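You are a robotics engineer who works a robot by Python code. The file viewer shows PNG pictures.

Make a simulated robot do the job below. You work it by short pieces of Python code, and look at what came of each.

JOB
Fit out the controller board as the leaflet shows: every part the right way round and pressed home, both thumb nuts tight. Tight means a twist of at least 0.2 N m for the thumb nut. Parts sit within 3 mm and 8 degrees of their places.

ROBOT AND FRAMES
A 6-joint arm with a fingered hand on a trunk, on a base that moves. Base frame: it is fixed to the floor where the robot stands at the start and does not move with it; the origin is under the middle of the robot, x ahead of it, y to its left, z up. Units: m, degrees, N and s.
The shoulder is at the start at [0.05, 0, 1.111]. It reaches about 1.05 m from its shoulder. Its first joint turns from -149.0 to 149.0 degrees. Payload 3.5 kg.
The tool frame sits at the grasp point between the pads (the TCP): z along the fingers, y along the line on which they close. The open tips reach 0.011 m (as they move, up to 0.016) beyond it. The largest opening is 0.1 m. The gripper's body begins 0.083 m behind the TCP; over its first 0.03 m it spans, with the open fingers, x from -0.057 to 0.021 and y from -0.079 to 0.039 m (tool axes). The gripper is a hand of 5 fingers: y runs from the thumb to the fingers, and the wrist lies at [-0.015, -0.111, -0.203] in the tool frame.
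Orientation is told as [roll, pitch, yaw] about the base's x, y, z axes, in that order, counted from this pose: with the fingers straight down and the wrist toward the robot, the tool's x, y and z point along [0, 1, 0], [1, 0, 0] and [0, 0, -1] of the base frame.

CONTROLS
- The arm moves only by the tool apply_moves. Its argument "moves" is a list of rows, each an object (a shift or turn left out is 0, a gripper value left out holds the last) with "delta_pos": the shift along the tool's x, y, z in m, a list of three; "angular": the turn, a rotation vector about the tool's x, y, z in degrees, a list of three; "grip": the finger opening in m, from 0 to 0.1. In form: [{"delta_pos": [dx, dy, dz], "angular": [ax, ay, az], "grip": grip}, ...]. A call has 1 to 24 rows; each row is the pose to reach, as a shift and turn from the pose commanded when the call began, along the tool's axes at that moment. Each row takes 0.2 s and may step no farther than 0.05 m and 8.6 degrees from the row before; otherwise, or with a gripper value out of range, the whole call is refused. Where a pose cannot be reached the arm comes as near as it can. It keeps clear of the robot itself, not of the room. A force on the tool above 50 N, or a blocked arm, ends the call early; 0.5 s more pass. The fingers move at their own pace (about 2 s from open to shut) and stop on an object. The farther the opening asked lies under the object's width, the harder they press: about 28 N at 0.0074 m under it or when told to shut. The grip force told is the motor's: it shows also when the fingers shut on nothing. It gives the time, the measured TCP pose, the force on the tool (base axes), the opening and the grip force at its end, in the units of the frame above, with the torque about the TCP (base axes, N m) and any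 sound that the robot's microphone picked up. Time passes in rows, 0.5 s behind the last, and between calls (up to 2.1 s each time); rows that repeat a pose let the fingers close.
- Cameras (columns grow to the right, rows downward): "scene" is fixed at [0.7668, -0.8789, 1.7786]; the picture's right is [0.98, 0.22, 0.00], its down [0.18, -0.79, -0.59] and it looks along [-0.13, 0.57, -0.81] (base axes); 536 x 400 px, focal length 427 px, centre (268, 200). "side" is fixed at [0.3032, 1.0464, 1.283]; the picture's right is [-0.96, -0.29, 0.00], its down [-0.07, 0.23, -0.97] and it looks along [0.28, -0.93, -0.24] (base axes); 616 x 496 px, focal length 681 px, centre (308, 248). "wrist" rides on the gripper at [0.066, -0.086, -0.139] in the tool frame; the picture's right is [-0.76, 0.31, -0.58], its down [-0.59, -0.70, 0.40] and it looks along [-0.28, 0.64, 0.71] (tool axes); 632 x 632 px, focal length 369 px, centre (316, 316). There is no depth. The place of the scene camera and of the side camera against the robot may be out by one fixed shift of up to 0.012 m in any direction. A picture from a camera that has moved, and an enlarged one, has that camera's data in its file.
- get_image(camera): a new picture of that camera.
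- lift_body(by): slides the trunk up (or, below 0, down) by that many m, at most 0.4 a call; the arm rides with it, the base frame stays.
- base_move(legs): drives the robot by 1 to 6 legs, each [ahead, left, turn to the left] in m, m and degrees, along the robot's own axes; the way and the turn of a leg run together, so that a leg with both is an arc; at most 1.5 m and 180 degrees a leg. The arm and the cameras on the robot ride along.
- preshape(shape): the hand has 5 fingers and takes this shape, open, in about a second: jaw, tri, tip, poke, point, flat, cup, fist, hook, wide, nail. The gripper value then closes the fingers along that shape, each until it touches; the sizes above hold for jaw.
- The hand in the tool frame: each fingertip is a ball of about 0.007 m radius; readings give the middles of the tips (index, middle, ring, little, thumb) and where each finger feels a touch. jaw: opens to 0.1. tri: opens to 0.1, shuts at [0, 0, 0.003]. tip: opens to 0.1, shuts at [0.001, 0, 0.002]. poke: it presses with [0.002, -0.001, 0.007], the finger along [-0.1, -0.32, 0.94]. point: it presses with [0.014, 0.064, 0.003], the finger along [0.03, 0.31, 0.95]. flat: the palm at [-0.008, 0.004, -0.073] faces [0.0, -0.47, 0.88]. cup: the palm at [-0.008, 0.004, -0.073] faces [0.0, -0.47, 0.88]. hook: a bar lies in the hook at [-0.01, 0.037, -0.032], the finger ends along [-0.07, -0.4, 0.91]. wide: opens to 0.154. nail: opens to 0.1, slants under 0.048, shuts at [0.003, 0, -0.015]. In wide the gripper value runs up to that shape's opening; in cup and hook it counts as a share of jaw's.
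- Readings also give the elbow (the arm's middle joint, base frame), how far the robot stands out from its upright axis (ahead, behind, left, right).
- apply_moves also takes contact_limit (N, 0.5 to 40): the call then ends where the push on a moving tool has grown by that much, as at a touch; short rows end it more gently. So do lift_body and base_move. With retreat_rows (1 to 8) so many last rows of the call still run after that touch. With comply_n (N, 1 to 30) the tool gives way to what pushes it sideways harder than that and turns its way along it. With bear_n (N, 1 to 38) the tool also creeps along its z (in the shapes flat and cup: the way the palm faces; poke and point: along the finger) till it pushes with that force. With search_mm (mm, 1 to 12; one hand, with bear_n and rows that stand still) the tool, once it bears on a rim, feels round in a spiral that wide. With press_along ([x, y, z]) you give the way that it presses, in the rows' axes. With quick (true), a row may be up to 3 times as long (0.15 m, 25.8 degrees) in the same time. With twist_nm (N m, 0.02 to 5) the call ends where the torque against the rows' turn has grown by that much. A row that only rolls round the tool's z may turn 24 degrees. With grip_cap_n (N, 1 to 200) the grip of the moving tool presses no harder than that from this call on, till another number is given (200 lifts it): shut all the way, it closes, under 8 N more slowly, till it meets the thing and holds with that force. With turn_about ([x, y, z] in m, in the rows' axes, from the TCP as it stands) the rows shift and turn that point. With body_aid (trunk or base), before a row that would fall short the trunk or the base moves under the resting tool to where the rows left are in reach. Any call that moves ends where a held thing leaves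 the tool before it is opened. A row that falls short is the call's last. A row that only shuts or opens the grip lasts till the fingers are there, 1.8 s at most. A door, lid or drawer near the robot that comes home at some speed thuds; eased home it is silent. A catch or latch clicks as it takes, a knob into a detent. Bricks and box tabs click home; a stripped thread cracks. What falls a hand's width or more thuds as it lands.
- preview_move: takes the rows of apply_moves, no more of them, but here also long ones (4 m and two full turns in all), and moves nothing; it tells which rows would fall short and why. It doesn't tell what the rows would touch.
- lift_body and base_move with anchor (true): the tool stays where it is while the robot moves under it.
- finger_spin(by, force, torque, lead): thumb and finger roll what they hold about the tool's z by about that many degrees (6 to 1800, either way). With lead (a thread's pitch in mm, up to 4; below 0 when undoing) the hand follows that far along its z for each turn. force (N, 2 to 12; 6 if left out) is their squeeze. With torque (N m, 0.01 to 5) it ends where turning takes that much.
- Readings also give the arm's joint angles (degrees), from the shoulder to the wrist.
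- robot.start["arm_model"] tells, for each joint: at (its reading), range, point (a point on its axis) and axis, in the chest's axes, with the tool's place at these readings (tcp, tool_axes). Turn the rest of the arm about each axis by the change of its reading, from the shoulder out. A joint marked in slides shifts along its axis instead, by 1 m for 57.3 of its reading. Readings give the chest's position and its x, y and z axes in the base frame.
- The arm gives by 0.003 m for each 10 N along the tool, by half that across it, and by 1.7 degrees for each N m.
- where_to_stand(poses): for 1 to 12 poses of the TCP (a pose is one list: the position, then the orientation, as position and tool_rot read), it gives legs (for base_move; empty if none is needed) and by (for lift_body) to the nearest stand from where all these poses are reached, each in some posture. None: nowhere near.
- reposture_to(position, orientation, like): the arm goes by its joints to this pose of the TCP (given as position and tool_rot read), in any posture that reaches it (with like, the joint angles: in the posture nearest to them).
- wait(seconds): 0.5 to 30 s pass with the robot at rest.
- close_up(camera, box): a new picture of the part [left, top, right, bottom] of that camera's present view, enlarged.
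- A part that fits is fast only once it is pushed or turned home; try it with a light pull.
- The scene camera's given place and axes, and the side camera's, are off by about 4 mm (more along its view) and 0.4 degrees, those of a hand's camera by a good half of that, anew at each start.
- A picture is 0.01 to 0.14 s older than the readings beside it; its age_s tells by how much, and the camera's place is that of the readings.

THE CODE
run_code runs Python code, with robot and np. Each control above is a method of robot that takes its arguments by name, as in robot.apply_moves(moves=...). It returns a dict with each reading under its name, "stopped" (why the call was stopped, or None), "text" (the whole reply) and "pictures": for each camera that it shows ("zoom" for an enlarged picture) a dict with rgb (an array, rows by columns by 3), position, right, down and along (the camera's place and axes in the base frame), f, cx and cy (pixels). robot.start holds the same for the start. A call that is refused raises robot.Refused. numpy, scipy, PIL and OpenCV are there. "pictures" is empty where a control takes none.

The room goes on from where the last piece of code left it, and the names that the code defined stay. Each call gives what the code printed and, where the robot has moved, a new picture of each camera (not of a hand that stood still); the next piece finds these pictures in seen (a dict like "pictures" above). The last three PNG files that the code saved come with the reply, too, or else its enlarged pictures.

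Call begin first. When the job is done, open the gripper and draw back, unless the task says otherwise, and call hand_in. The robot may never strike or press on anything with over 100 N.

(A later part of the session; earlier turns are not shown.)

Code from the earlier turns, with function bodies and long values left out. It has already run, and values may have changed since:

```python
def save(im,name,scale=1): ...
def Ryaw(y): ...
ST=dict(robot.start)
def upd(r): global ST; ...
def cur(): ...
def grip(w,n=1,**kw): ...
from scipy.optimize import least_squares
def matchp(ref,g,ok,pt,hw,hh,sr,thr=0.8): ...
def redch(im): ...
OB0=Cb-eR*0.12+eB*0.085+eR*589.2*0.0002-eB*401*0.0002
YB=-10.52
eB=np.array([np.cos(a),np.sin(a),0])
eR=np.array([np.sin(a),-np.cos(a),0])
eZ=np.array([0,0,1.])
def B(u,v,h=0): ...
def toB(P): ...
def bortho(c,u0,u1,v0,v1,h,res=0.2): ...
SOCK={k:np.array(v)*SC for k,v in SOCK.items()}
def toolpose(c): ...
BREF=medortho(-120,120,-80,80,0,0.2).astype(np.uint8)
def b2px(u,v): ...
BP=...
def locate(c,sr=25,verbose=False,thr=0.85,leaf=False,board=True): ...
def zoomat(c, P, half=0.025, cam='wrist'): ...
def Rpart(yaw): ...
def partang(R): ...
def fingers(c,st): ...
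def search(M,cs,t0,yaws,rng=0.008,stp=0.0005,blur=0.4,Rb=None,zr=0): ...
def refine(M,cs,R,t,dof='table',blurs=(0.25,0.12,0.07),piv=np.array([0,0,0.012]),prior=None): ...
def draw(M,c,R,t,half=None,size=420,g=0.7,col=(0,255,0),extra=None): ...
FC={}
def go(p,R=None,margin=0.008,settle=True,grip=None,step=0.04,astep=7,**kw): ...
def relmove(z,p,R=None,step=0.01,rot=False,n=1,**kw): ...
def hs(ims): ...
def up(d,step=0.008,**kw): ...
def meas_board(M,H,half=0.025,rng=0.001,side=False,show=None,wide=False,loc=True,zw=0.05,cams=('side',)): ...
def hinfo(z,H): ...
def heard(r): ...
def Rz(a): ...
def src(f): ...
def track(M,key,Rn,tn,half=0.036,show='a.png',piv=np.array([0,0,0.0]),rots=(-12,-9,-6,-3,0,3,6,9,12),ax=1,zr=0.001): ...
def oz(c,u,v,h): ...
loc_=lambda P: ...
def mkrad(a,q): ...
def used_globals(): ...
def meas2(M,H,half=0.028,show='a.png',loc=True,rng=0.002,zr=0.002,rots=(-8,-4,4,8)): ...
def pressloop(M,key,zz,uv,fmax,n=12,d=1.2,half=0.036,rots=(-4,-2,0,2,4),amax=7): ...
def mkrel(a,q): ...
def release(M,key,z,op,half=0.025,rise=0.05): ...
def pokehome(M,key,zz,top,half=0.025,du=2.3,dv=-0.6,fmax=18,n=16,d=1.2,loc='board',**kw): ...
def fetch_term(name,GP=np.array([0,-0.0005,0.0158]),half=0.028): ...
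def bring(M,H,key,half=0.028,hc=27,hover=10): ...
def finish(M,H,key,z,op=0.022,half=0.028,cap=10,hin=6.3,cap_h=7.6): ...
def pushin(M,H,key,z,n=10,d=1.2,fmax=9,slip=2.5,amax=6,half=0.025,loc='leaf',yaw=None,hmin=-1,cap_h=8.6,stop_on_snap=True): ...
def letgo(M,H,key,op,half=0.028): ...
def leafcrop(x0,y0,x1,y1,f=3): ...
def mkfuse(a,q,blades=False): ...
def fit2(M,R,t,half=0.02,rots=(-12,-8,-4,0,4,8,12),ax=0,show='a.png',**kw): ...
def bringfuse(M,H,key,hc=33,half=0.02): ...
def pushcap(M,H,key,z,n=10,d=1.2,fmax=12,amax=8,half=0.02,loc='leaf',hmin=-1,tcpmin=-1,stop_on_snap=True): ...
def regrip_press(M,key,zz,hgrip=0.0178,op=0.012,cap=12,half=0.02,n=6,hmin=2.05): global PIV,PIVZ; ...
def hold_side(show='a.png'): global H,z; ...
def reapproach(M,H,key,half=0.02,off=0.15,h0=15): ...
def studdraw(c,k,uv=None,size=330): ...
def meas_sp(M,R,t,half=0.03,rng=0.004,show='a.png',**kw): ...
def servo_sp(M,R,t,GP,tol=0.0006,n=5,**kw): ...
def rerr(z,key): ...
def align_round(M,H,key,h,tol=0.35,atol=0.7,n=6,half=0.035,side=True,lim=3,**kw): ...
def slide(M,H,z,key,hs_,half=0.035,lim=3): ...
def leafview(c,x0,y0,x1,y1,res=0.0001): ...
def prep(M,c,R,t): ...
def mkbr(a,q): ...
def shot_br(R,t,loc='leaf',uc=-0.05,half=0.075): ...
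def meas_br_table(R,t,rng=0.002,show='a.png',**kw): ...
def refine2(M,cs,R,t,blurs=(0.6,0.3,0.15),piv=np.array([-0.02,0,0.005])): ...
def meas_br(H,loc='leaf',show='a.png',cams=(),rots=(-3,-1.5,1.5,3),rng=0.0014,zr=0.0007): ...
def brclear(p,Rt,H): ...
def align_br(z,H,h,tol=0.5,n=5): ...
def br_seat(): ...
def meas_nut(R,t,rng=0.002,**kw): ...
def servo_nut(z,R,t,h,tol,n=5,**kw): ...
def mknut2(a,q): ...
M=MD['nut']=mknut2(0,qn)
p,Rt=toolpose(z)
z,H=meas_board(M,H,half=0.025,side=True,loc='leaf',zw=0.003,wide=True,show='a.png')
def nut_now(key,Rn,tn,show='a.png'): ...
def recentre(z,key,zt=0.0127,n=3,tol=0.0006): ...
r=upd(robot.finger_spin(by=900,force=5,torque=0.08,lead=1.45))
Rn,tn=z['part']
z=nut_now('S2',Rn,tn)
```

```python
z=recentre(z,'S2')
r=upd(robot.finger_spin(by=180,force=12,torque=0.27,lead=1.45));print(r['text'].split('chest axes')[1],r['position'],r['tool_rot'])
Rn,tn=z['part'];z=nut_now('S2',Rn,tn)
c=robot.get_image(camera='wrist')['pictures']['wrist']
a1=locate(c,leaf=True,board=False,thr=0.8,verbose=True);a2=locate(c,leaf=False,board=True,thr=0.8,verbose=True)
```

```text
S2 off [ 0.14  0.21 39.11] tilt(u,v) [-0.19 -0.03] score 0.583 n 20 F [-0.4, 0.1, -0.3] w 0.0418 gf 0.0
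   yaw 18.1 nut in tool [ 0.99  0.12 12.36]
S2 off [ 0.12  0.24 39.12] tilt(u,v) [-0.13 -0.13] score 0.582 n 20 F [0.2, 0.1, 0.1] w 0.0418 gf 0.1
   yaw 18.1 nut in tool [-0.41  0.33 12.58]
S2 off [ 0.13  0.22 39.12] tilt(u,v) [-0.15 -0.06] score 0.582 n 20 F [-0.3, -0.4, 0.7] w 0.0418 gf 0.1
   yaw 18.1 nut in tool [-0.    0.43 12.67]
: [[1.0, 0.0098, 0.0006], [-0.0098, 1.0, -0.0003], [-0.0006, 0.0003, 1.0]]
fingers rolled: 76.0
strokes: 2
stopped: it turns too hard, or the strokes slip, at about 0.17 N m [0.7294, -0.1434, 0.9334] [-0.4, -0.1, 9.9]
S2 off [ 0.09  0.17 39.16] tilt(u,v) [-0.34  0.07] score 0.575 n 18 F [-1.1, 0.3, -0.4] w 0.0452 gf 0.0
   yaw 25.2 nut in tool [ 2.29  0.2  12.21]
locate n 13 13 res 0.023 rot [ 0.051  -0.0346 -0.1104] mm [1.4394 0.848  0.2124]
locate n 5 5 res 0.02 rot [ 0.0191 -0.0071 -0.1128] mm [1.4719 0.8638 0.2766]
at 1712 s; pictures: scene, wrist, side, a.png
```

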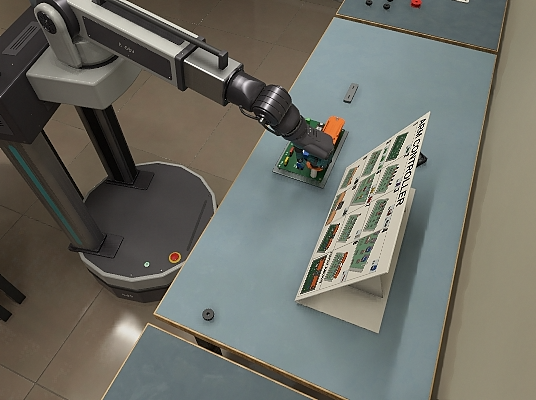

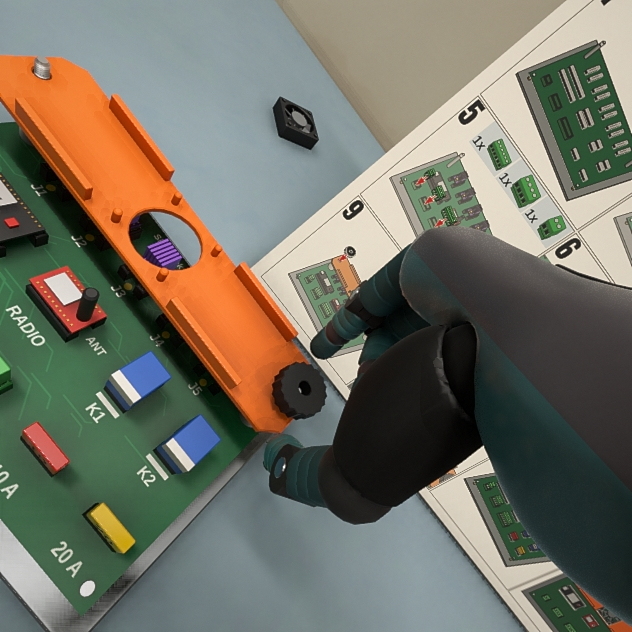

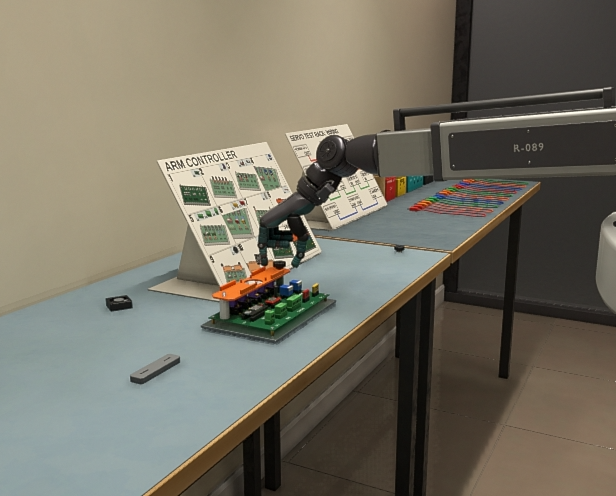

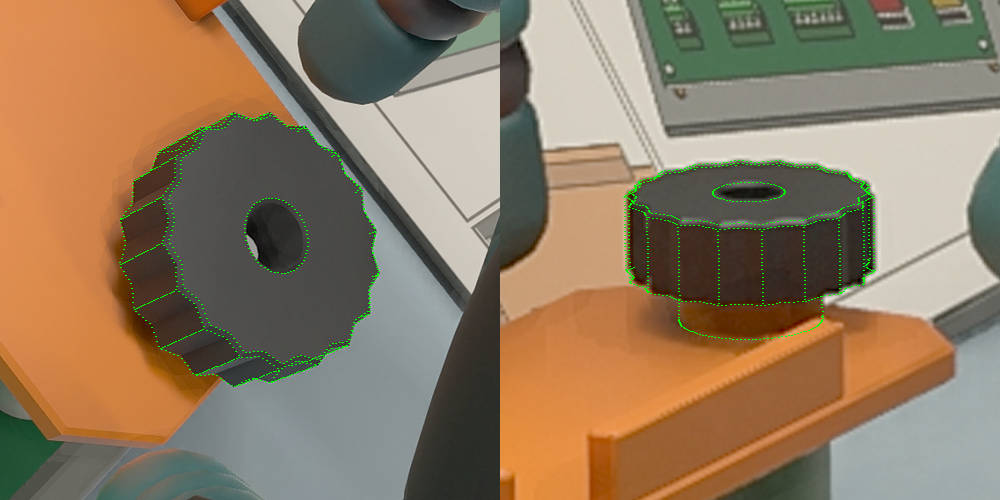

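```python
NUT={'S2':z['part']}
up(0.035,0.008,contact_limit=3)
p,Rt=cur();go(p,Ryaw(-10.5))
r=upd(robot.preshape(shape='tri'));grip(0.036,2);print(ST['fingertips'],ST['width'])
z=nut_now('S2',*NUT['S2'])
z=recentre(z,'S2',zt=0.026,tol=0.001)
z=recentre(z,'S2',zt=0.0135,tol=0.0007);print(ST.get('touch'),ST['fingertips'])
```

```text
[[0.0088, 0.0248, 0.0046], [-0.0084, 0.026, 0.0036], [-0.0228, -0.0165, -0.0413], [-0.0327, -0.0168, -0.0492], [0.0001, -0.0271, 0.0034]] 0.0368
S2 off [ 0.07  0.12 39.2 ] tilt(u,v) [-0.15 -0.01] score 0.607 n 24 F [-0.07, -0.06, 0.0] w 0.0368 gf 0.0
   yaw 25.4 nut in tool [ 2.42  0.61 47.1 ]
S2 off [ 0.09  0.1  39.2 ] tilt(u,v) [-0.24  0.09] score 0.591 n 17 F [0.0, -0.6, 0.1] w 0.037 gf 0.1
   yaw 25.4 nut in tool [ 0.47  0.4  25.43]
S2 off [ 0.1   0.14 39.15] tilt(u,v) [-0.16  0.1 ] score 0.576 n 19 F [-0.6, -0.4, 0.0] w 0.037 gf 0.1
   yaw 25.4 nut in tool [ 0.11  0.63 13.8 ]
None [[0.0088, 0.0248, 0.0046], [-0.0084, 0.026, 0.0036], [-0.0228, -0.0165, -0.0413], [-0.0327, -0.0168, -0.0492], [0.0001, -0.0271, 0.0034]]
at 1720 s; pictures: scene, wrist, side, a.png
```

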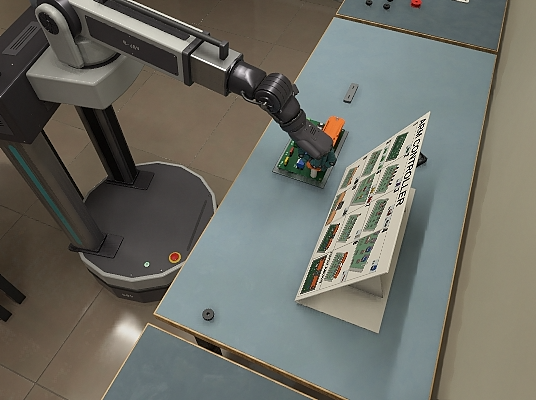

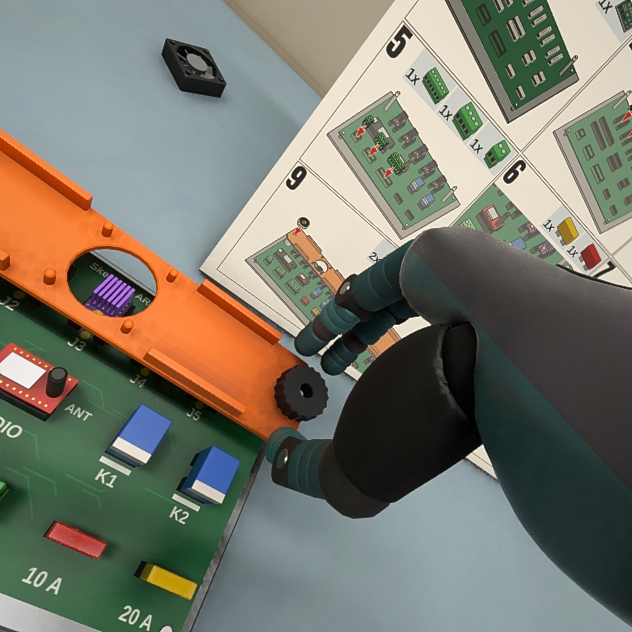

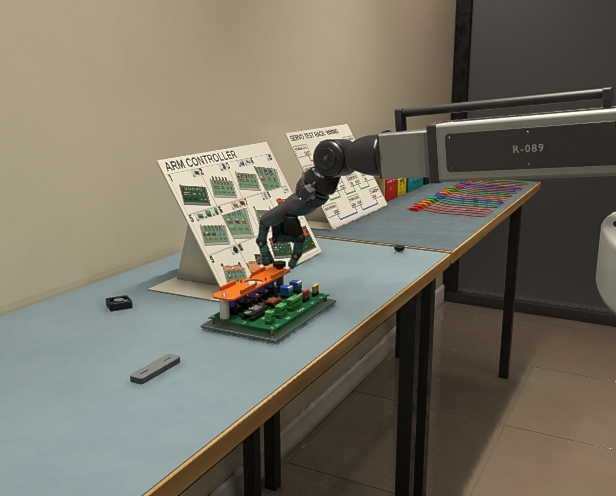

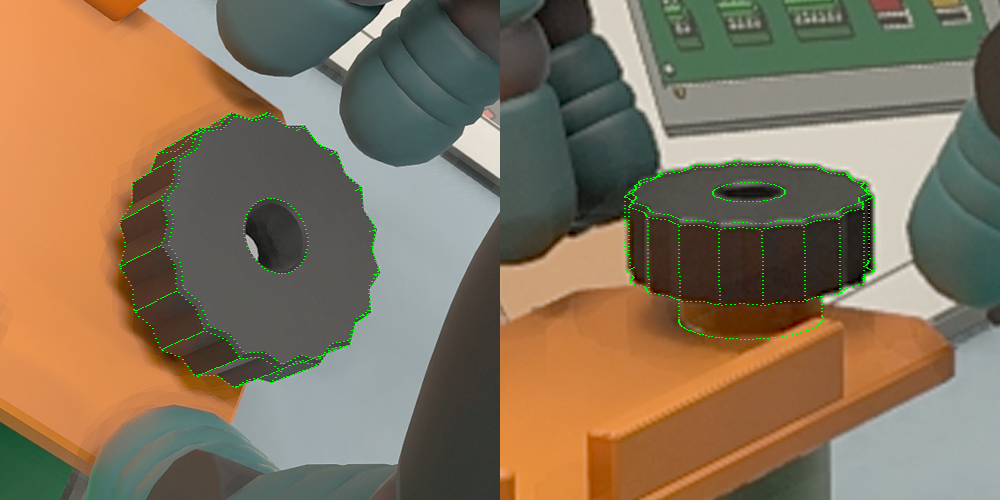

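```python
def twist_read(z,key,n=4):
    T=[];F=[]
    for i in range(n):
        r=upd(robot.wait(seconds=0.5));T.append(r['ft_torque']);F.append(r.get('mean force',r['wrist_force']))
    T=np.mean(T,0);F=np.mean(F,0);p,Rt=toolpose(z);d=p-B(*SOCK[key],48);Tn=T+np.cross(d,F)
    print('   Tz nut %.3f'%Tn[2],'T',T.round(3),'F',F.round(2),'w',ST['width'],'gf',ST['grasp_force'],'yaw',ST['tool_rot'][2],'touch',[np.round(np.array(x)*1000,1).tolist() if x else None for x in (ST.get('touch') or [])]);return Tn[2]
z=recentre(z,'S2',zt=0.0128,tol=0.0006,n=2)
twist_read(z,'S2',3)
r=grip(0.0,3,grip_cap_n=8);twist_read(z,'S2',1);print(ST['fingertips'])
r=grip(0.0,3,grip_cap_n=30);twist_read(z,'S2',3);print(ST['fingertips'])
z=nut_now('S2',*z['part'])
```

```text
S2 off [ 0.1   0.19 39.12] tilt(u,v) [-0.1  0. ] score 0.574 n 18 F [0.9, 0.7, -0.1] w 0.037 gf 0.2
   yaw 25.6 nut in tool [-0.39  0.79 13.03]
   Tz nut 0.003 T [-0.003 -0.013  0.003] F [-0.01 -0.13 -0.21] w 0.037 gf 0.1 yaw -10.6 touch []
   Tz nut -0.020 T [-0.01 -0.01 -0.02] F [ 0.14 -0.69  0.32] w 0.0193 gf 7.6 yaw -10.6 touch [[6.8, 11.0, 4.2], [-5.4, 10.8, 4.2], None, None, [1.1, -12.4, 3.2]]
[[0.0092, 0.0155, 0.0043], [-0.0091, 0.0145, 0.0037], [-0.0236, -0.0195, -0.0514], [-0.0306, -0.0186, -0.0617], [0.0004, -0.0179, 0.0032]]
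   Tz nut 0.048 T [-0.023 -0.007  0.047] F [-2.42 -1.13  0.  ] w 0.0121 gf 27.5 yaw -10.2 touch [[7.5, 10.3, 3.2], [-5.7, 10.2, 3.7], None, None, [0.4, -12.3, 2.1]]
[[0.0084, 0.0119, 0.0021], [-0.009, 0.0143, 0.0041], [-0.0229, -0.0192, -0.0551], [-0.0325, -0.0162, -0.0631], [-0.0008, -0.0157, 0.0017]]
S2 off [ 0.15  0.25 39.11] tilt(u,v) [-0.12 -0.07] score 0.586 n 18 F [-1.89, -1.05, -0.06] w 0.0121 gf 27.5
   yaw 24.4 nut in tool [-1.05  0.56 12.74]
at 1727 s; pictures: scene, wrist, side, a.png
```

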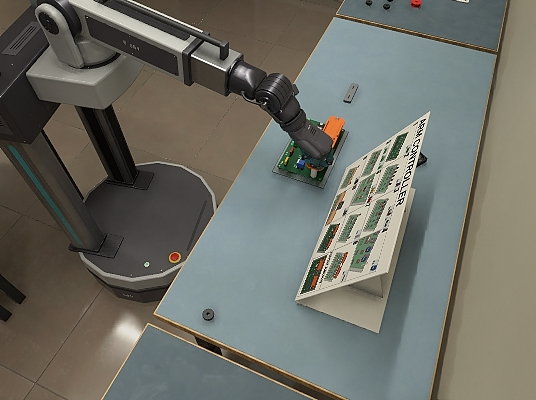

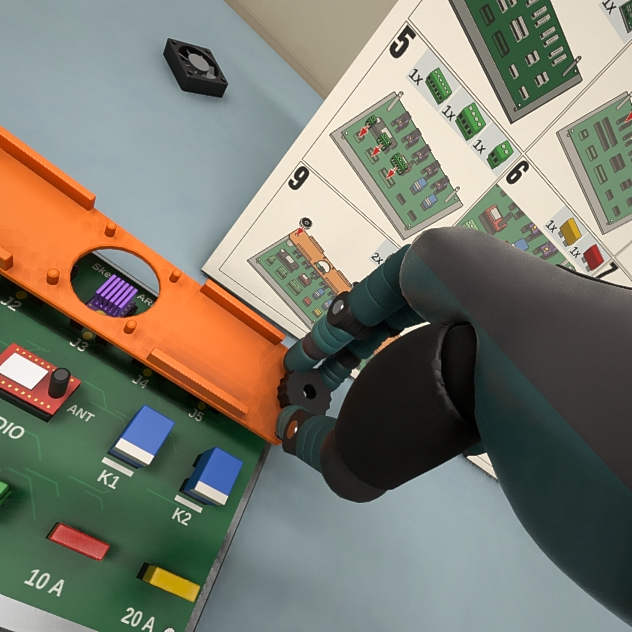

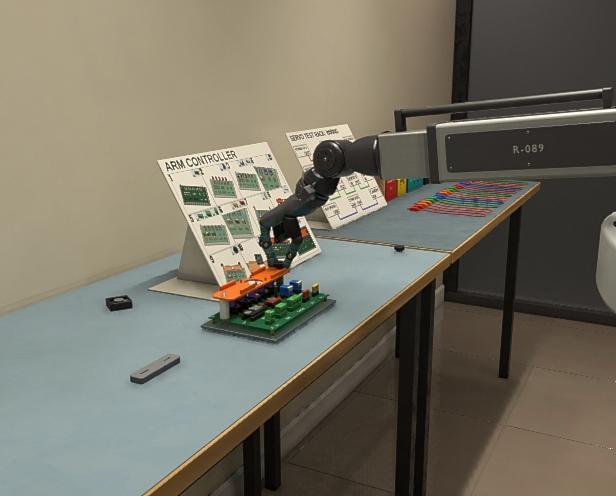

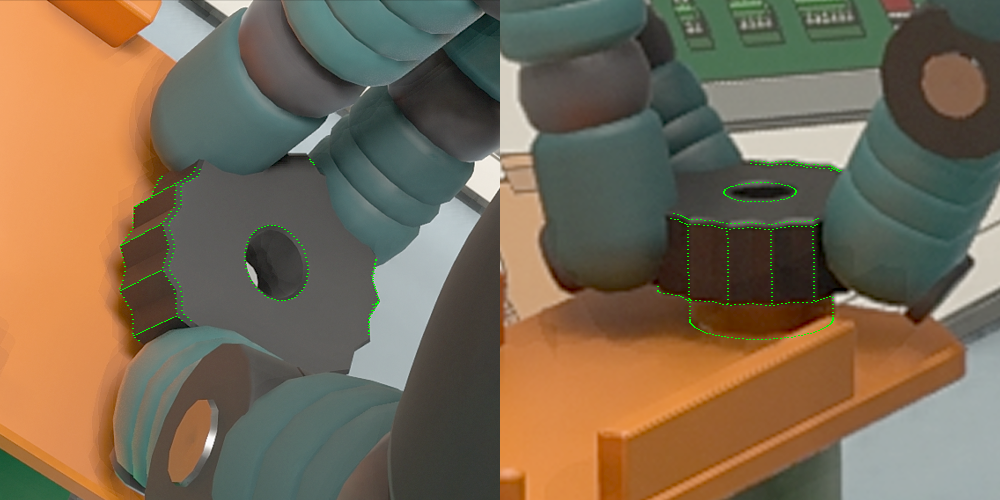

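```python
def tighten(z,key,n,step=3,goal=0.28,ymin=-40):
    for i in range(n):
        p,Rt=toolpose(z);piv=Rt.T@(B(*SOCK[key],48)+eR*0.0001+eB*0.0002-p)
        row=dict(angular=[0,0,float(step)])
        r=upd(robot.apply_moves(moves=[dict(angular=[0,0,step/2]),row,row],turn_about=[float(x) for x in piv]))
        if heard(r) or r['stopped']: print(heard(r),r['stopped'])
        Rn,tn=z['part']
        c=robot.get_image(camera='wrist')['pictures']['wrist'];c=locate(c,leaf=True,thr=0.8)
        zz=zoomat(c,tn+[0,0,0.008],0.028);zz['caps']=fingers(zz,ST);zz['n']=c.get('n',0);q=zoomat(FC['side'],tn+[0,0,0.008],0.03,'side');q['caps']=zz['caps'];cs=[zz,q]
        b=search(M,cs,tn,partang(Rn)[2]+np.arange(-8,3,1.),0.0005);Rn,t2,s=refine(M,cs,b[0][2],b[0][3],'table');zz['part']=(Rn,tn);z=zz
        print('nut yaw %.1f'%partang(Rn)[2],'score %.2f'%s,'off',(toB(t2)[:2]-SOCK[key]).round(2),'n',zz['n'],end=' ')
        T=twist_read(z,key,3)
        if T>goal or r['stopped'] or heard(r) or ST['tool_rot'][2]<ymin: break
    save(hs([draw(M,c,Rn,t2,size=500,half=30,g=0.6) for c in cs]),'a.png');return z
z=tighten(z,'S2',7)
```

```text
nut yaw 26.3 score 0.48 off [-1.7   0.84] n 13    Tz nut -0.108 T [ 0.007 -0.067 -0.103] F [-0.8  -4.94  0.05] w 0.0107 gf 28.4 yaw -13.3 touch [[8.7, 10.4, 3.9], [-5.8, 6.9, 2.0], None, None, [0.4, -10.6, 2.2]]
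nut yaw 30.7 score 0.47 off [-1.71  0.8 ] n 12    Tz nut -0.035 T [-0.04  -0.073 -0.027] F [-2.91 -7.05 -0.15] w 0.0105 gf 28.5 yaw -16.6 touch [[6.9, 12.1, 4.4], [-5.3, 8.4, 2.9], None, None, [1.5, -10.9, 2.3]]
nut yaw 29.4 score 0.51 off [-2.89  0.98] n 16    Tz nut 0.041 T [-0.017 -0.043  0.043] F [-1.23 -3.47  0.07] w 0.0109 gf 27.7 yaw -19.2 touch [[6.5, 11.7, 3.7], [-5.1, 8.1, 3.2], None, None, [-0.8, -11.7, 1.7]]
nut yaw 28.3 score 0.52 off [-3.04  1.02] n 19    Tz nut 0.118 T [-0.01 -0.07  0.12] F [-2.   -2.01 -0.08] w 0.0103 gf 28.1 yaw -22.2 touch [[8.1, 12.1, 3.8], [-5.5, 8.3, 3.0], None, None, [1.0, -11.0, 2.2]]
nut yaw 26.4 score 0.52 off [-2.87  0.98] n 20    Tz nut 0.202 T [-0.043 -0.073  0.203] F [-4.14 -5.18 -0.23] w 0.0104 gf 28.0 yaw -25.1 touch [[8.3, 12.7, 3.8], [-5.0, 7.9, 2.2], None, None, [1.2, -11.6, 1.9]]
nut yaw 24.2 score 0.52 off [-2.84  0.95] n 22    Tz nut 0.177 T [-0.027 -0.093  0.177] F [-3.68 -5.14  0.22] w 0.0104 gf 27.7 yaw -28.2 touch [[7.8, 11.8, 3.9], [-5.2, 7.5, 2.3], None, None, [1.4, -10.5, 2.2]]
nut yaw 20.3 score 0.53 off [-2.88  0.97] n 21    Tz nut 0.196 T [-0.02  -0.057  0.197] F [-5.32 -4.42 -0.09] w 0.0104 gf 27.6 yaw -31.3 touch [[8.2, 12.3, 4.9], [-5.5, 8.6, 3.6], None, None, [0.4, -11.0, 1.7]]
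at 1745 s; pictures: scene, wrist, side, a.png
```

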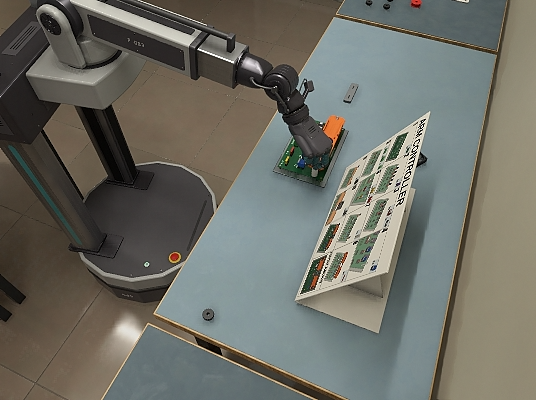

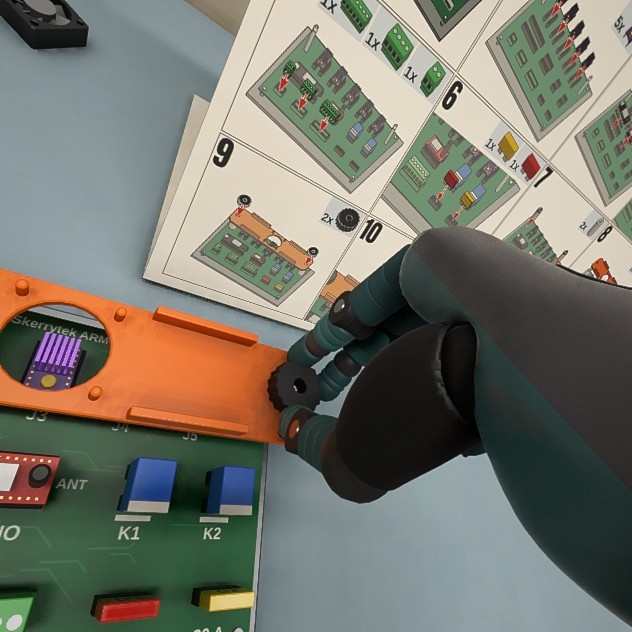

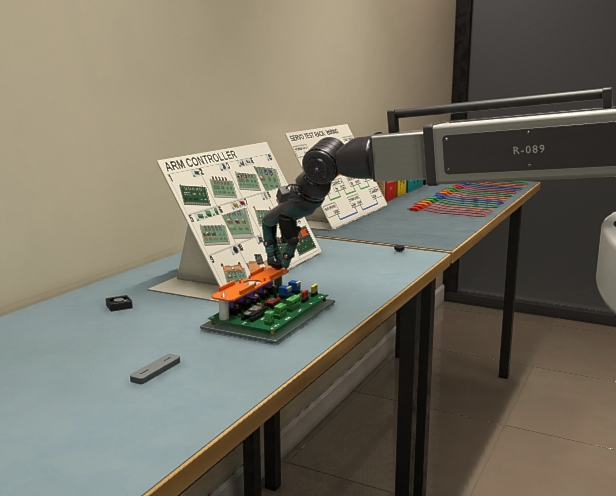

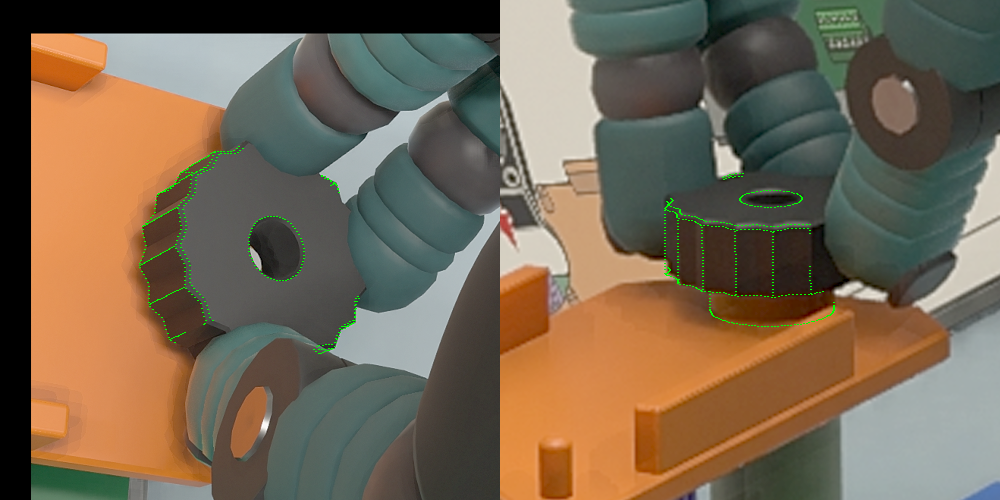

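```python
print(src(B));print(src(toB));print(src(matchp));print(len(BP),OB0,YB,eR,eB)
OB_orig=np.array(OB0).copy();YB_orig=YB
def board_matches(c,sr=30,thr=0.75):
    im,uv=bortho(c,-120,120,-80,80,0,0.2);Hh,W=c['rgb'].shape[:2]
    ok=(uv[...,0]>3)&(uv[...,0]<W-3)&(uv[...,1]>3)&(uv[...,1]<Hh-3);g=redch(im);ref=redch(BREF);A=[];Bq=[]
    for u,v,a_,b_ in BP:
        x,y=b2px(u,v);x=int(x);y=int(y);m=matchp(ref,g,ok,(x,y),int(a_*5),int(b_*5),sr,thr)
        if m: A.append(((x+.5)*.2-120,80-(y+.5)*.2));Bq.append(((m[0]+.5)*.2-120,80-(m[1]+.5)*.2))
    return np.array(A).reshape(-1,2),np.array(Bq).reshape(-1,2)
c=robot.get_image(camera='wrist')['pictures']['wrist'];c=locate(c,leaf=True,board=False,thr=0.8,verbose=True)
A,Bq=board_matches(c);print(np.hstack([A,Bq-A]).round(2))
cs_=zoomat(FC['scene'],B(0,0,0),0.13,'scene');A2,B2=board_matches(cs_,thr=0.6);print(np.hstack([A2,B2-A2]).round(2))
save(cs_['rgb'],'a.png',2)
```

```text
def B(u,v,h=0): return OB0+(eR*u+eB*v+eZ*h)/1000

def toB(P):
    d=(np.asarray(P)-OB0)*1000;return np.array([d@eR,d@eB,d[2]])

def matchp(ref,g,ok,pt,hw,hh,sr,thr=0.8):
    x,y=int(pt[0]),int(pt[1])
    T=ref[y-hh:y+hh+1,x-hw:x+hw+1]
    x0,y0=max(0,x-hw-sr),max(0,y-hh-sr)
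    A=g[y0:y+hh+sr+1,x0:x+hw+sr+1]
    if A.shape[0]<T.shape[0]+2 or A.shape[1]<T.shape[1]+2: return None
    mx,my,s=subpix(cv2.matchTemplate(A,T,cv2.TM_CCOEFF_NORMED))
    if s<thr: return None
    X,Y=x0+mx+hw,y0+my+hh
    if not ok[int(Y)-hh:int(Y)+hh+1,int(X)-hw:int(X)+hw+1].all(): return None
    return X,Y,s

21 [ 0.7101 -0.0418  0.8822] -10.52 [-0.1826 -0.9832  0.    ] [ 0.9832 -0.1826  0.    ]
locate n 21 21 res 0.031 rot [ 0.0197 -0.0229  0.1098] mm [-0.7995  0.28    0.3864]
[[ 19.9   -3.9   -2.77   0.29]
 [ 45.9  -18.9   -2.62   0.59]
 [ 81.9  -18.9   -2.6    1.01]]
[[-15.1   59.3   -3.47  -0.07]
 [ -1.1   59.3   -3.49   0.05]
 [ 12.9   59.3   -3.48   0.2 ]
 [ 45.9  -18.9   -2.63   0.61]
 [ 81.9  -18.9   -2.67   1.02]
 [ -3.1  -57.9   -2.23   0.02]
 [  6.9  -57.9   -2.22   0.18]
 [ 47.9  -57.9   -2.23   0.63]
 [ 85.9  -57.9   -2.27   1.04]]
at 1745 s; pictures: a.png
```

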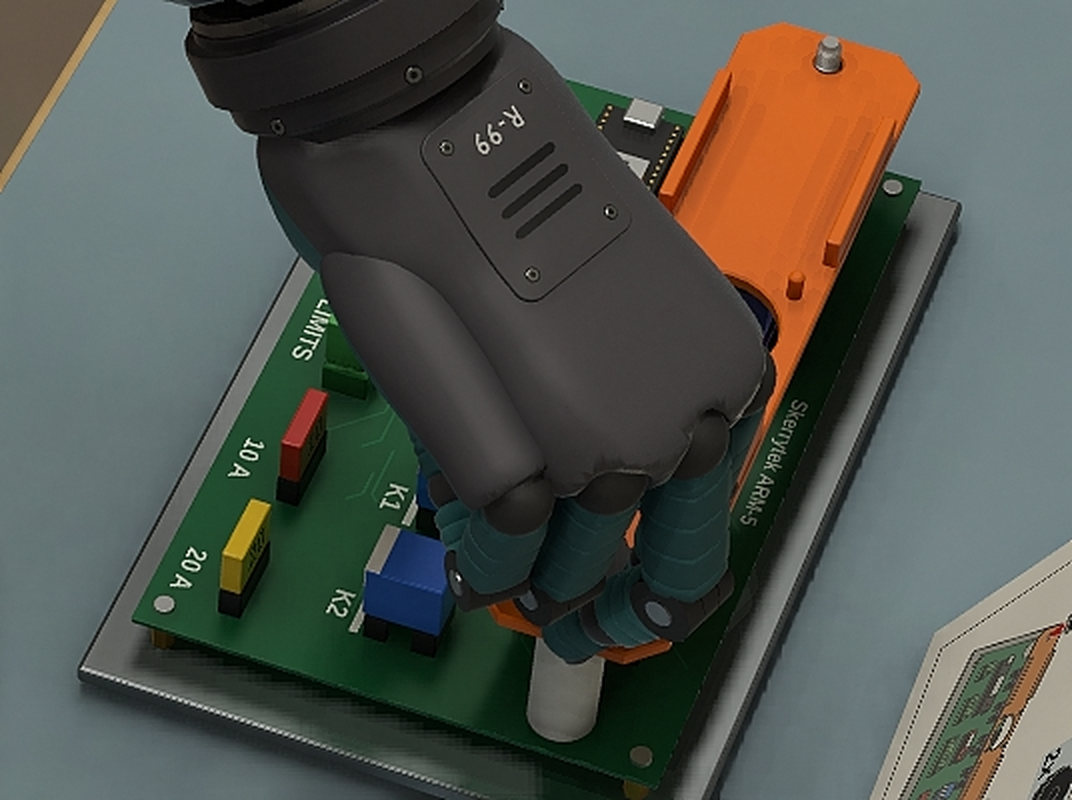

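```python
def reboard(verbose=True,wrist=True):
    global OB0,eR,eB,YB
    for it in range(2):
        if it==0:
            cs=[zoomat(FC['scene'],B(0,0,0),0.13,'scene')]
            if wrist:
                c=robot.get_image(camera='wrist')['pictures']['wrist'];c=locate(c,leaf=True,board=False,thr=0.8)
                if c['n']>=10: cs.append(c)
        ms=[board_matches(q,sr=40 if it==0 else 8,thr=0.65) for q in cs];A=np.vstack([m[0] for m in ms]);Bq=np.vstack([m[1] for m in ms])
        if len(A)<4: print('reboard: too few',len(A));return
        f=lambda x:(A@np.array([[np.cos(x[2]),np.sin(x[2])],[-np.sin(x[2]),np.cos(x[2])]])+x[:2]-Bq).ravel()
        s=least_squares(f,np.zeros(3),loss='cauchy',f_scale=0.1,x_scale=[1,1,0.01])
        OB0=B(s.x[0],s.x[1],0);YB=YB+np.degrees(s.x[2]);Rb_=Rpart(YB);eR,eB=Rb_[:,0].copy(),Rb_[:,1].copy()
    if verbose: print('board: from the start',((OB0-OB_orig)*1000).round(2),'mm',round(YB-YB_orig,2),'deg; n',len(A),'res',np.median(abs(s.fun)).round(3))
reboard()
def ease(n=3,g=0.00028,ok=1.2):
    for i in range(n):
        F=np.array(ST.get('mean force',ST['wrist_force']))
        if np.hypot(*F[:2])<ok: break
        p,Rt=cur();row=dict(delta_pos=[float(x) for x in Rt.T@(F*[g,g,0])])
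        r=upd(robot.apply_moves(moves=[row]*4));print('   ease F',r.get('mean force'),'T',r['ft_torque'])
ease()
z=nut_now('S2',*z['part']);twist_read(z,'S2',3);reboard()
```

```text
board: from the start [0.62 2.78 0.  ] mm 0.62 deg; n 13 res 0.014
   ease F [-2.42, -2.15, 0.2] T [-0.01, -0.08, 0.2]
   ease F [-0.23, -0.24, -0.17] T [-0.04, -0.07, 0.19]
S2 off [ 0.19  0.3  39.  ] tilt(u,v) [ 0.1  -0.08] score 0.535 n 25 F [-0.23, -0.24, -0.17] w 0.0104 gf 27.5
   yaw 17.4 nut in tool [ 5.59  1.08 13.11]
   Tz nut 0.200 T [-0.027 -0.07   0.2  ] F [0.17 0.29 0.13] w 0.0104 gf 28.1 yaw -31.1 touch [[8.3, 13.1, 4.5], [-3.7, 7.0, 2.7], None, None, [2.7, -11.6, 1.4]]
board: from the start [0.58 2.77 0.  ] mm 0.63 deg; n 13 res 0.016
at 1748 s; pictures: scene, wrist, side, a.png
```

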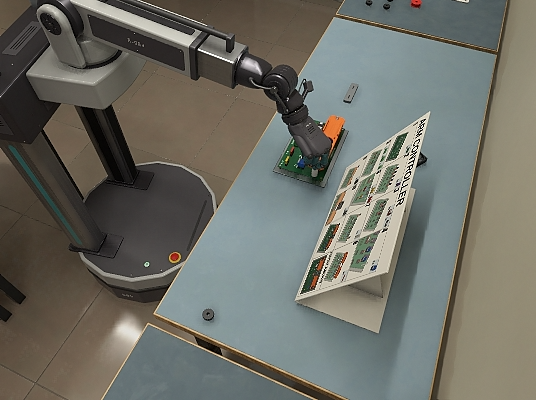

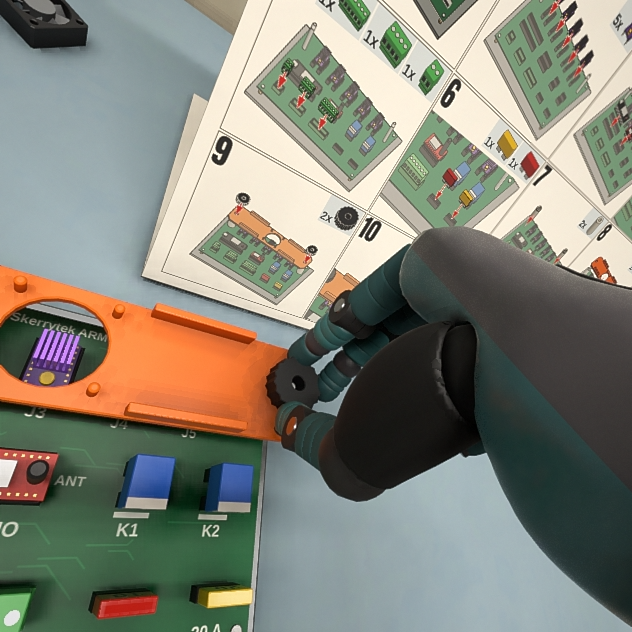

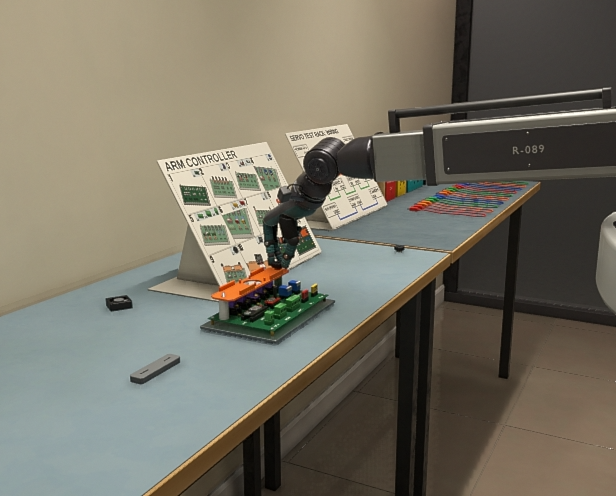

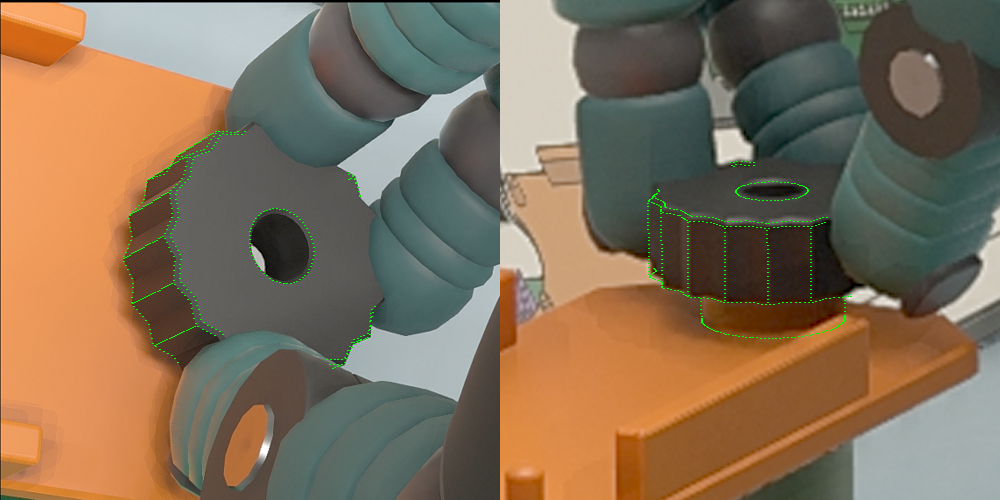

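```python
def tighten2(z,key,n,step=3,goal=0.27,ymin=-47):
    for i in range(n):
        p,Rt=toolpose(z);piv=Rt.T@(B(*SOCK[key],48)+eR*0.0001+eB*0.0002-p)
        row=dict(angular=[0,0,float(step)])
        r=upd(robot.apply_moves(moves=[dict(angular=[0,0,step/2]),row,row,row],turn_about=[float(x) for x in piv]))
        print('step F',r.get('mean force'),'T',r['ft_torque'],heard(r),r['stopped'])
        ease(2,ok=2.0)
        Rn,tn=z['part']
        c=robot.get_image(camera='wrist')['pictures']['wrist'];c=locate(c,leaf=True,board=False,thr=0.8)
        zz=zoomat(c,tn+[0,0,0.008],0.028);zz['caps']=fingers(zz,ST);zz['n']=c.get('n',0);q=zoomat(FC['side'],tn+[0,0,0.008],0.03,'side');q['caps']=zz['caps'];cs=[zz,q]
        b=search(M,cs,tn,partang(Rn)[2]+np.arange(-10,4,1.),0.001);Rn,t2,s=refine(M,cs,b[0][2],b[0][3],'table');zz['part']=(Rn,t2);z=zz;p,Rt=toolpose(z)
        off=(toB(t2)[:2]-SOCK[key])
        print('nut yaw %.1f'%partang(Rn)[2],'score %.2f'%s,'off',off.round(2),'in tool',(Rt.T@(t2-p)*1000).round(1),'n',zz['n'])
        T=twist_read(z,key,3)
        if T>goal or r['stopped'] or heard(r) or ST['tool_rot'][2]<ymin or abs(off).max()>1.5: break
    save(hs([draw(M,c,Rn,t2,size=500,half=30,g=0.6) for c in cs]),'a.png');return z
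z=tighten2(z,'S2',4)
```

```text
step F [1.72, -0.59, 0.42] T [-0.01, -0.06, 0.18]  None
nut yaw 14.2 score 0.53 off [0.23 0.27] in tool [ 5.6  1.3 13. ] n 23
   Tz nut 0.176 T [-0.003 -0.077  0.167] F [ 1.58 -0.56 -0.05] w 0.0103 gf 28.0 yaw -34.1 touch [[7.8, 12.3, 3.8], [-5.9, 6.9, 2.7], None, None, [3.0, -9.2, 1.8]]
step F [1.29, -0.13, 0.36] T [-0.04, -0.07, 0.2]  None
nut yaw 13.7 score 0.54 off [0.23 0.24] in tool [ 5.3  1.1 13. ] n 25
   Tz nut 0.195 T [-0.037 -0.077  0.193] F [ 1.68  1.33 -0.04] w 0.0103 gf 28.1 yaw -37.1 touch [[8.3, 13.1, 3.3], [-4.2, 7.8, 2.7], None, None, [1.8, -11.9, 1.9]]
step F [1.79, 3.5, -0.23] T [-0.01, -0.07, 0.22]  None
   ease F [-0.03, 0.0, -0.19] T [-0.05, -0.03, 0.23]
nut yaw 10.9 score 0.54 off [0.22 0.23] in tool [ 5.2  1.  13. ] n 26
   Tz nut 0.194 T [-0.017 -0.043  0.193] F [-0.83 -0.96  0.08] w 0.0103 gf 27.9 yaw -40.2 touch [[8.0, 12.4, 4.2], [-4.7, 7.3, 3.3], None, None, [1.6, -11.1, 1.7]]
step F [-1.89, -0.78, 0.37] T [0.0, -0.05, 0.2]  None
   ease F [-0.06, 1.35, -0.14] T [-0.04, -0.09, 0.19]
nut yaw 10.1 score 0.53 off [0.25 0.19] in tool [ 5.   0.9 13.1] n 28
   Tz nut 0.212 T [-0.007 -0.057  0.217] F [0.49 1.63 0.05] w 0.0104 gf 28.1 yaw -43.3 touch [[8.4, 12.2, 3.7], [-5.1, 6.4, 3.1], None, None, [2.1, -11.6, 1.3]]
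at 1760 s; pictures: scene, wrist, side, a.png
```

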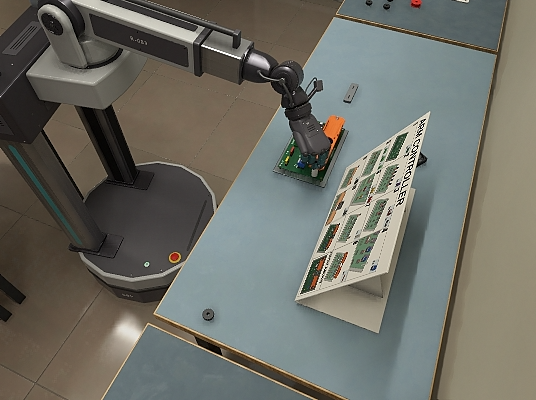

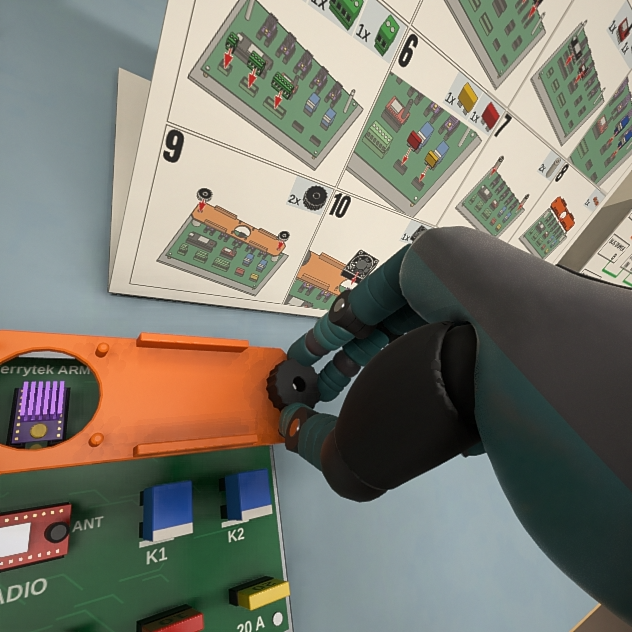

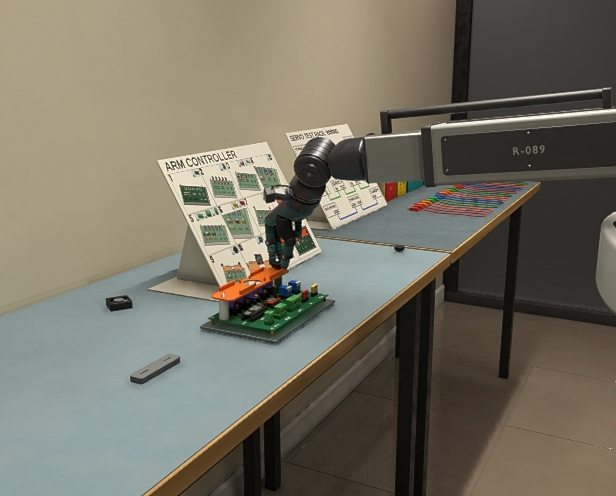

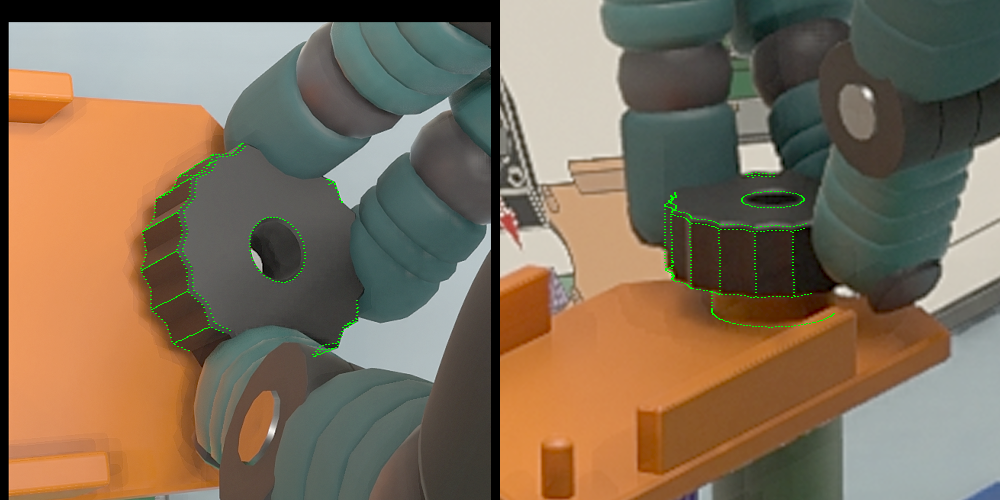

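```python
z=tighten2(z,'S2',5,step=3.5,goal=0.265,ymin=-59)
```

```text
step F [-0.31, 1.73, -2.24] T [-0.03, -0.08, 0.26]  None
nut yaw 6.8 score 0.52 off [0.25 0.19] in tool [ 5.1  1.  13.2] n 28
   Tz nut 0.257 T [-0.02  -0.067  0.267] F [ 0.35  2.42 -2.69] w 0.0106 gf 27.7 yaw -46.6 touch [[8.2, 13.6, 4.1], [-4.5, 6.3, 2.8], None, None, [2.3, -11.0, 1.3]]
step F [1.65, 0.8, 0.02] T [-0.02, -0.05, 0.22]  None
nut yaw 2.8 score 0.52 off [0.26 0.18] in tool [ 5.2  1.1 13.2] n 28
   Tz nut 0.247 T [-0.013 -0.077  0.243] F [ 1.42 -0.05 -0.12] w 0.0105 gf 28.1 yaw -50.0 touch [[8.2, 13.1, 3.5], [-5.0, 6.9, 3.3], None, None, [2.1, -9.5, 2.1]]
step F [1.6, -0.38, -0.1] T [-0.06, -0.07, 0.24]  None
nut yaw -0.5 score 0.52 off [0.26 0.15] in tool [ 5.1  1.2 13. ] n 33
   Tz nut 0.242 T [-0.04  -0.07   0.237] F [ 1.7  -0.18 -0.19] w 0.0105 gf 28.1 yaw -53.7 touch [[7.0, 12.9, 4.4], [-5.7, 5.6, 3.6], None, None, [2.5, -10.4, 2.1]]
step F [1.33, -0.19, 0.02] T [-0.03, -0.08, 0.24]  None
nut yaw -3.7 score 0.49 off [0.28 0.11] in tool [ 5.2  1.2 13. ] n 32
   Tz nut 0.246 T [-0.043 -0.08   0.237] F [ 1.83 -1.17  0.1 ] w 0.0105 gf 28.0 yaw -57.0 touch [[7.3, 12.7, 4.0], [-5.0, 5.5, 3.5], None, None, [2.0, -10.2, 1.8]]
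step F [1.88, -0.9, -2.59] T [-0.06, -0.06, 0.29]  None
   ease F [-0.66, -2.15, 0.35] T [-0.05, -0.03, 0.25]
   ease F [-2.11, -0.27, -0.26] T [-0.02, -0.06, 0.25]
nut yaw -5.9 score 0.47 off [0.26 0.11] in tool [ 4.9  1.1 13. ] n 34
   Tz nut 0.262 T [-0.04  -0.047  0.267] F [-2.16  0.23 -0.08] w 0.0105 gf 28.2 yaw -60.4 touch [[8.4, 12.4, 4.5], [-4.7, 6.5, 3.5], None, None, [0.1, -11.5, 2.1]]
at 1774 s; pictures: scene, wrist, side, a.png
```

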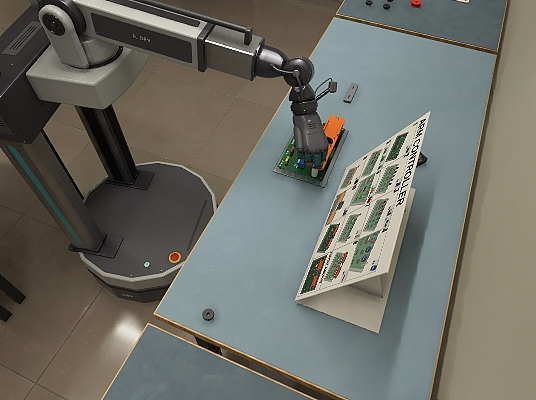

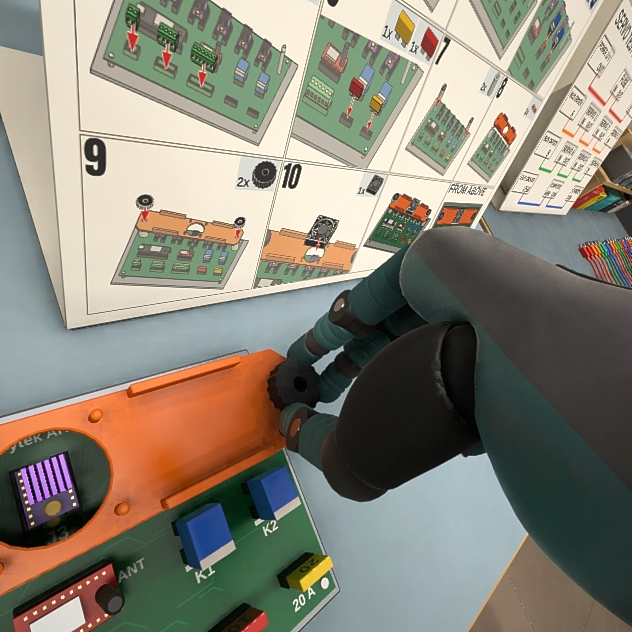

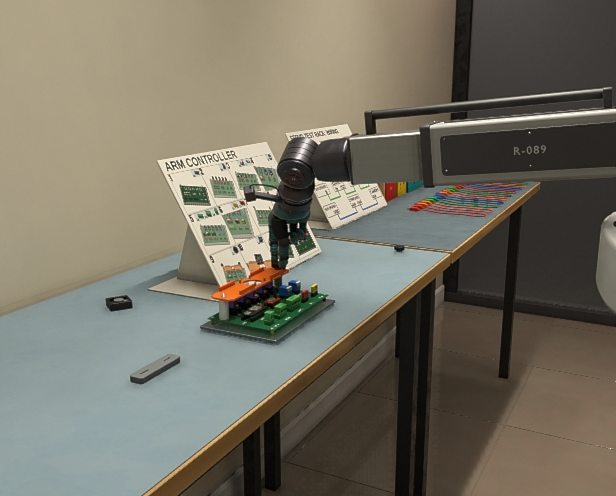

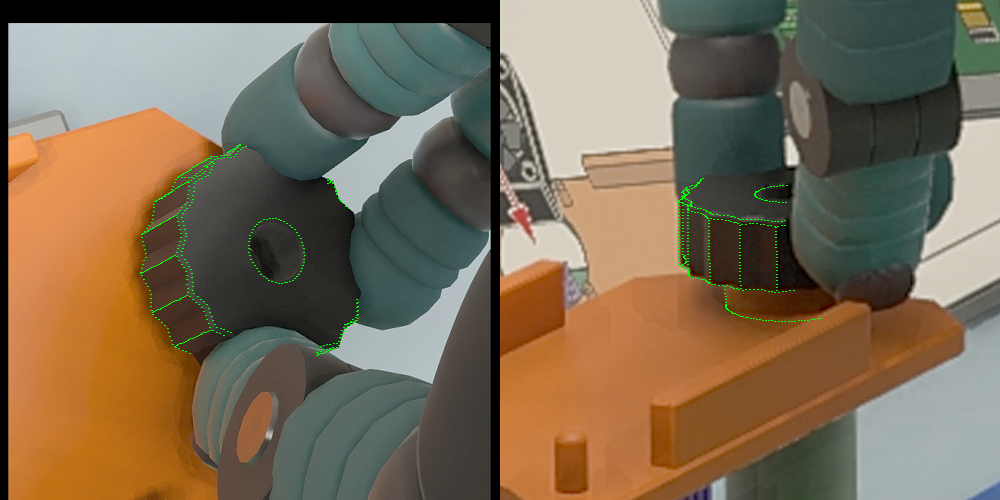

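```python
for cap in (18,9,3):
    r=grip(0.0,4,grip_cap_n=cap);print(cap,r['grasp_force'],r['width'],r.get('mean force'),r['ft_torque']);ease(2,ok=1.8)
print(ST['fingertips'])
w=ST['width']
r=grip(w+0.0035,3);print(r['width'],r['grasp_force'],r.get('mean force'),r.get('touch'),r['fingertips'])
r=up(0.005,0.0015,contact_limit=4);print(r['stopped'],r.get('touch'),r['wrist_force'])
```

```text
18 18.4 0.0035 [-4.22, -2.92, -0.13] [0.0, 0.01, -0.03]
   ease F [-2.32, 1.15, -0.03] T [-0.04, -0.02, 0.17]
   ease F [1.52, 1.05, 2.1] T [-0.01, -0.05, 0.22]
9 9.3 0.0133 [3.53, 2.05, 1.76] [0.03, -0.03, 0.16]
   ease F [3.33, -0.03, 0.47] T [0.02, -0.02, 0.15]
   ease F [3.6, 0.04, 0.43] T [0.03, -0.03, 0.14]
3 3.5 0.0145 [4.02, -0.17, 0.84] [0.0, 0.03, 0.08]
   ease F [3.38, -0.77, 0.53] T [0.03, -0.01, 0.04]
   ease F [1.18, -0.1, -0.07] T [0.03, 0.02, 0.05]
[[0.0087, 0.0154, 0.0045], [-0.0096, 0.0101, 0.0027], [-0.0232, -0.0173, -0.0489], [-0.0327, -0.0169, -0.0564], [-0.0002, -0.0186, 0.0025]]
0.0171 0.1 [0.57, -0.25, 0.09] [[0.0067, 0.0123, 0.004], None, None, None, None] [[0.0091, 0.0181, 0.0042], [-0.0088, 0.0128, 0.0029], [-0.0235, -0.0183, -0.0489], [-0.0326, -0.0185, -0.0564], [-0.0014, -0.0187, 0.0033]]
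None [None, [-0.0046, 0.0094, 0.0045], None, None, None] [-0.7, -0.2, -1.0]
at 1785 s; pictures: scene, wrist, side
```

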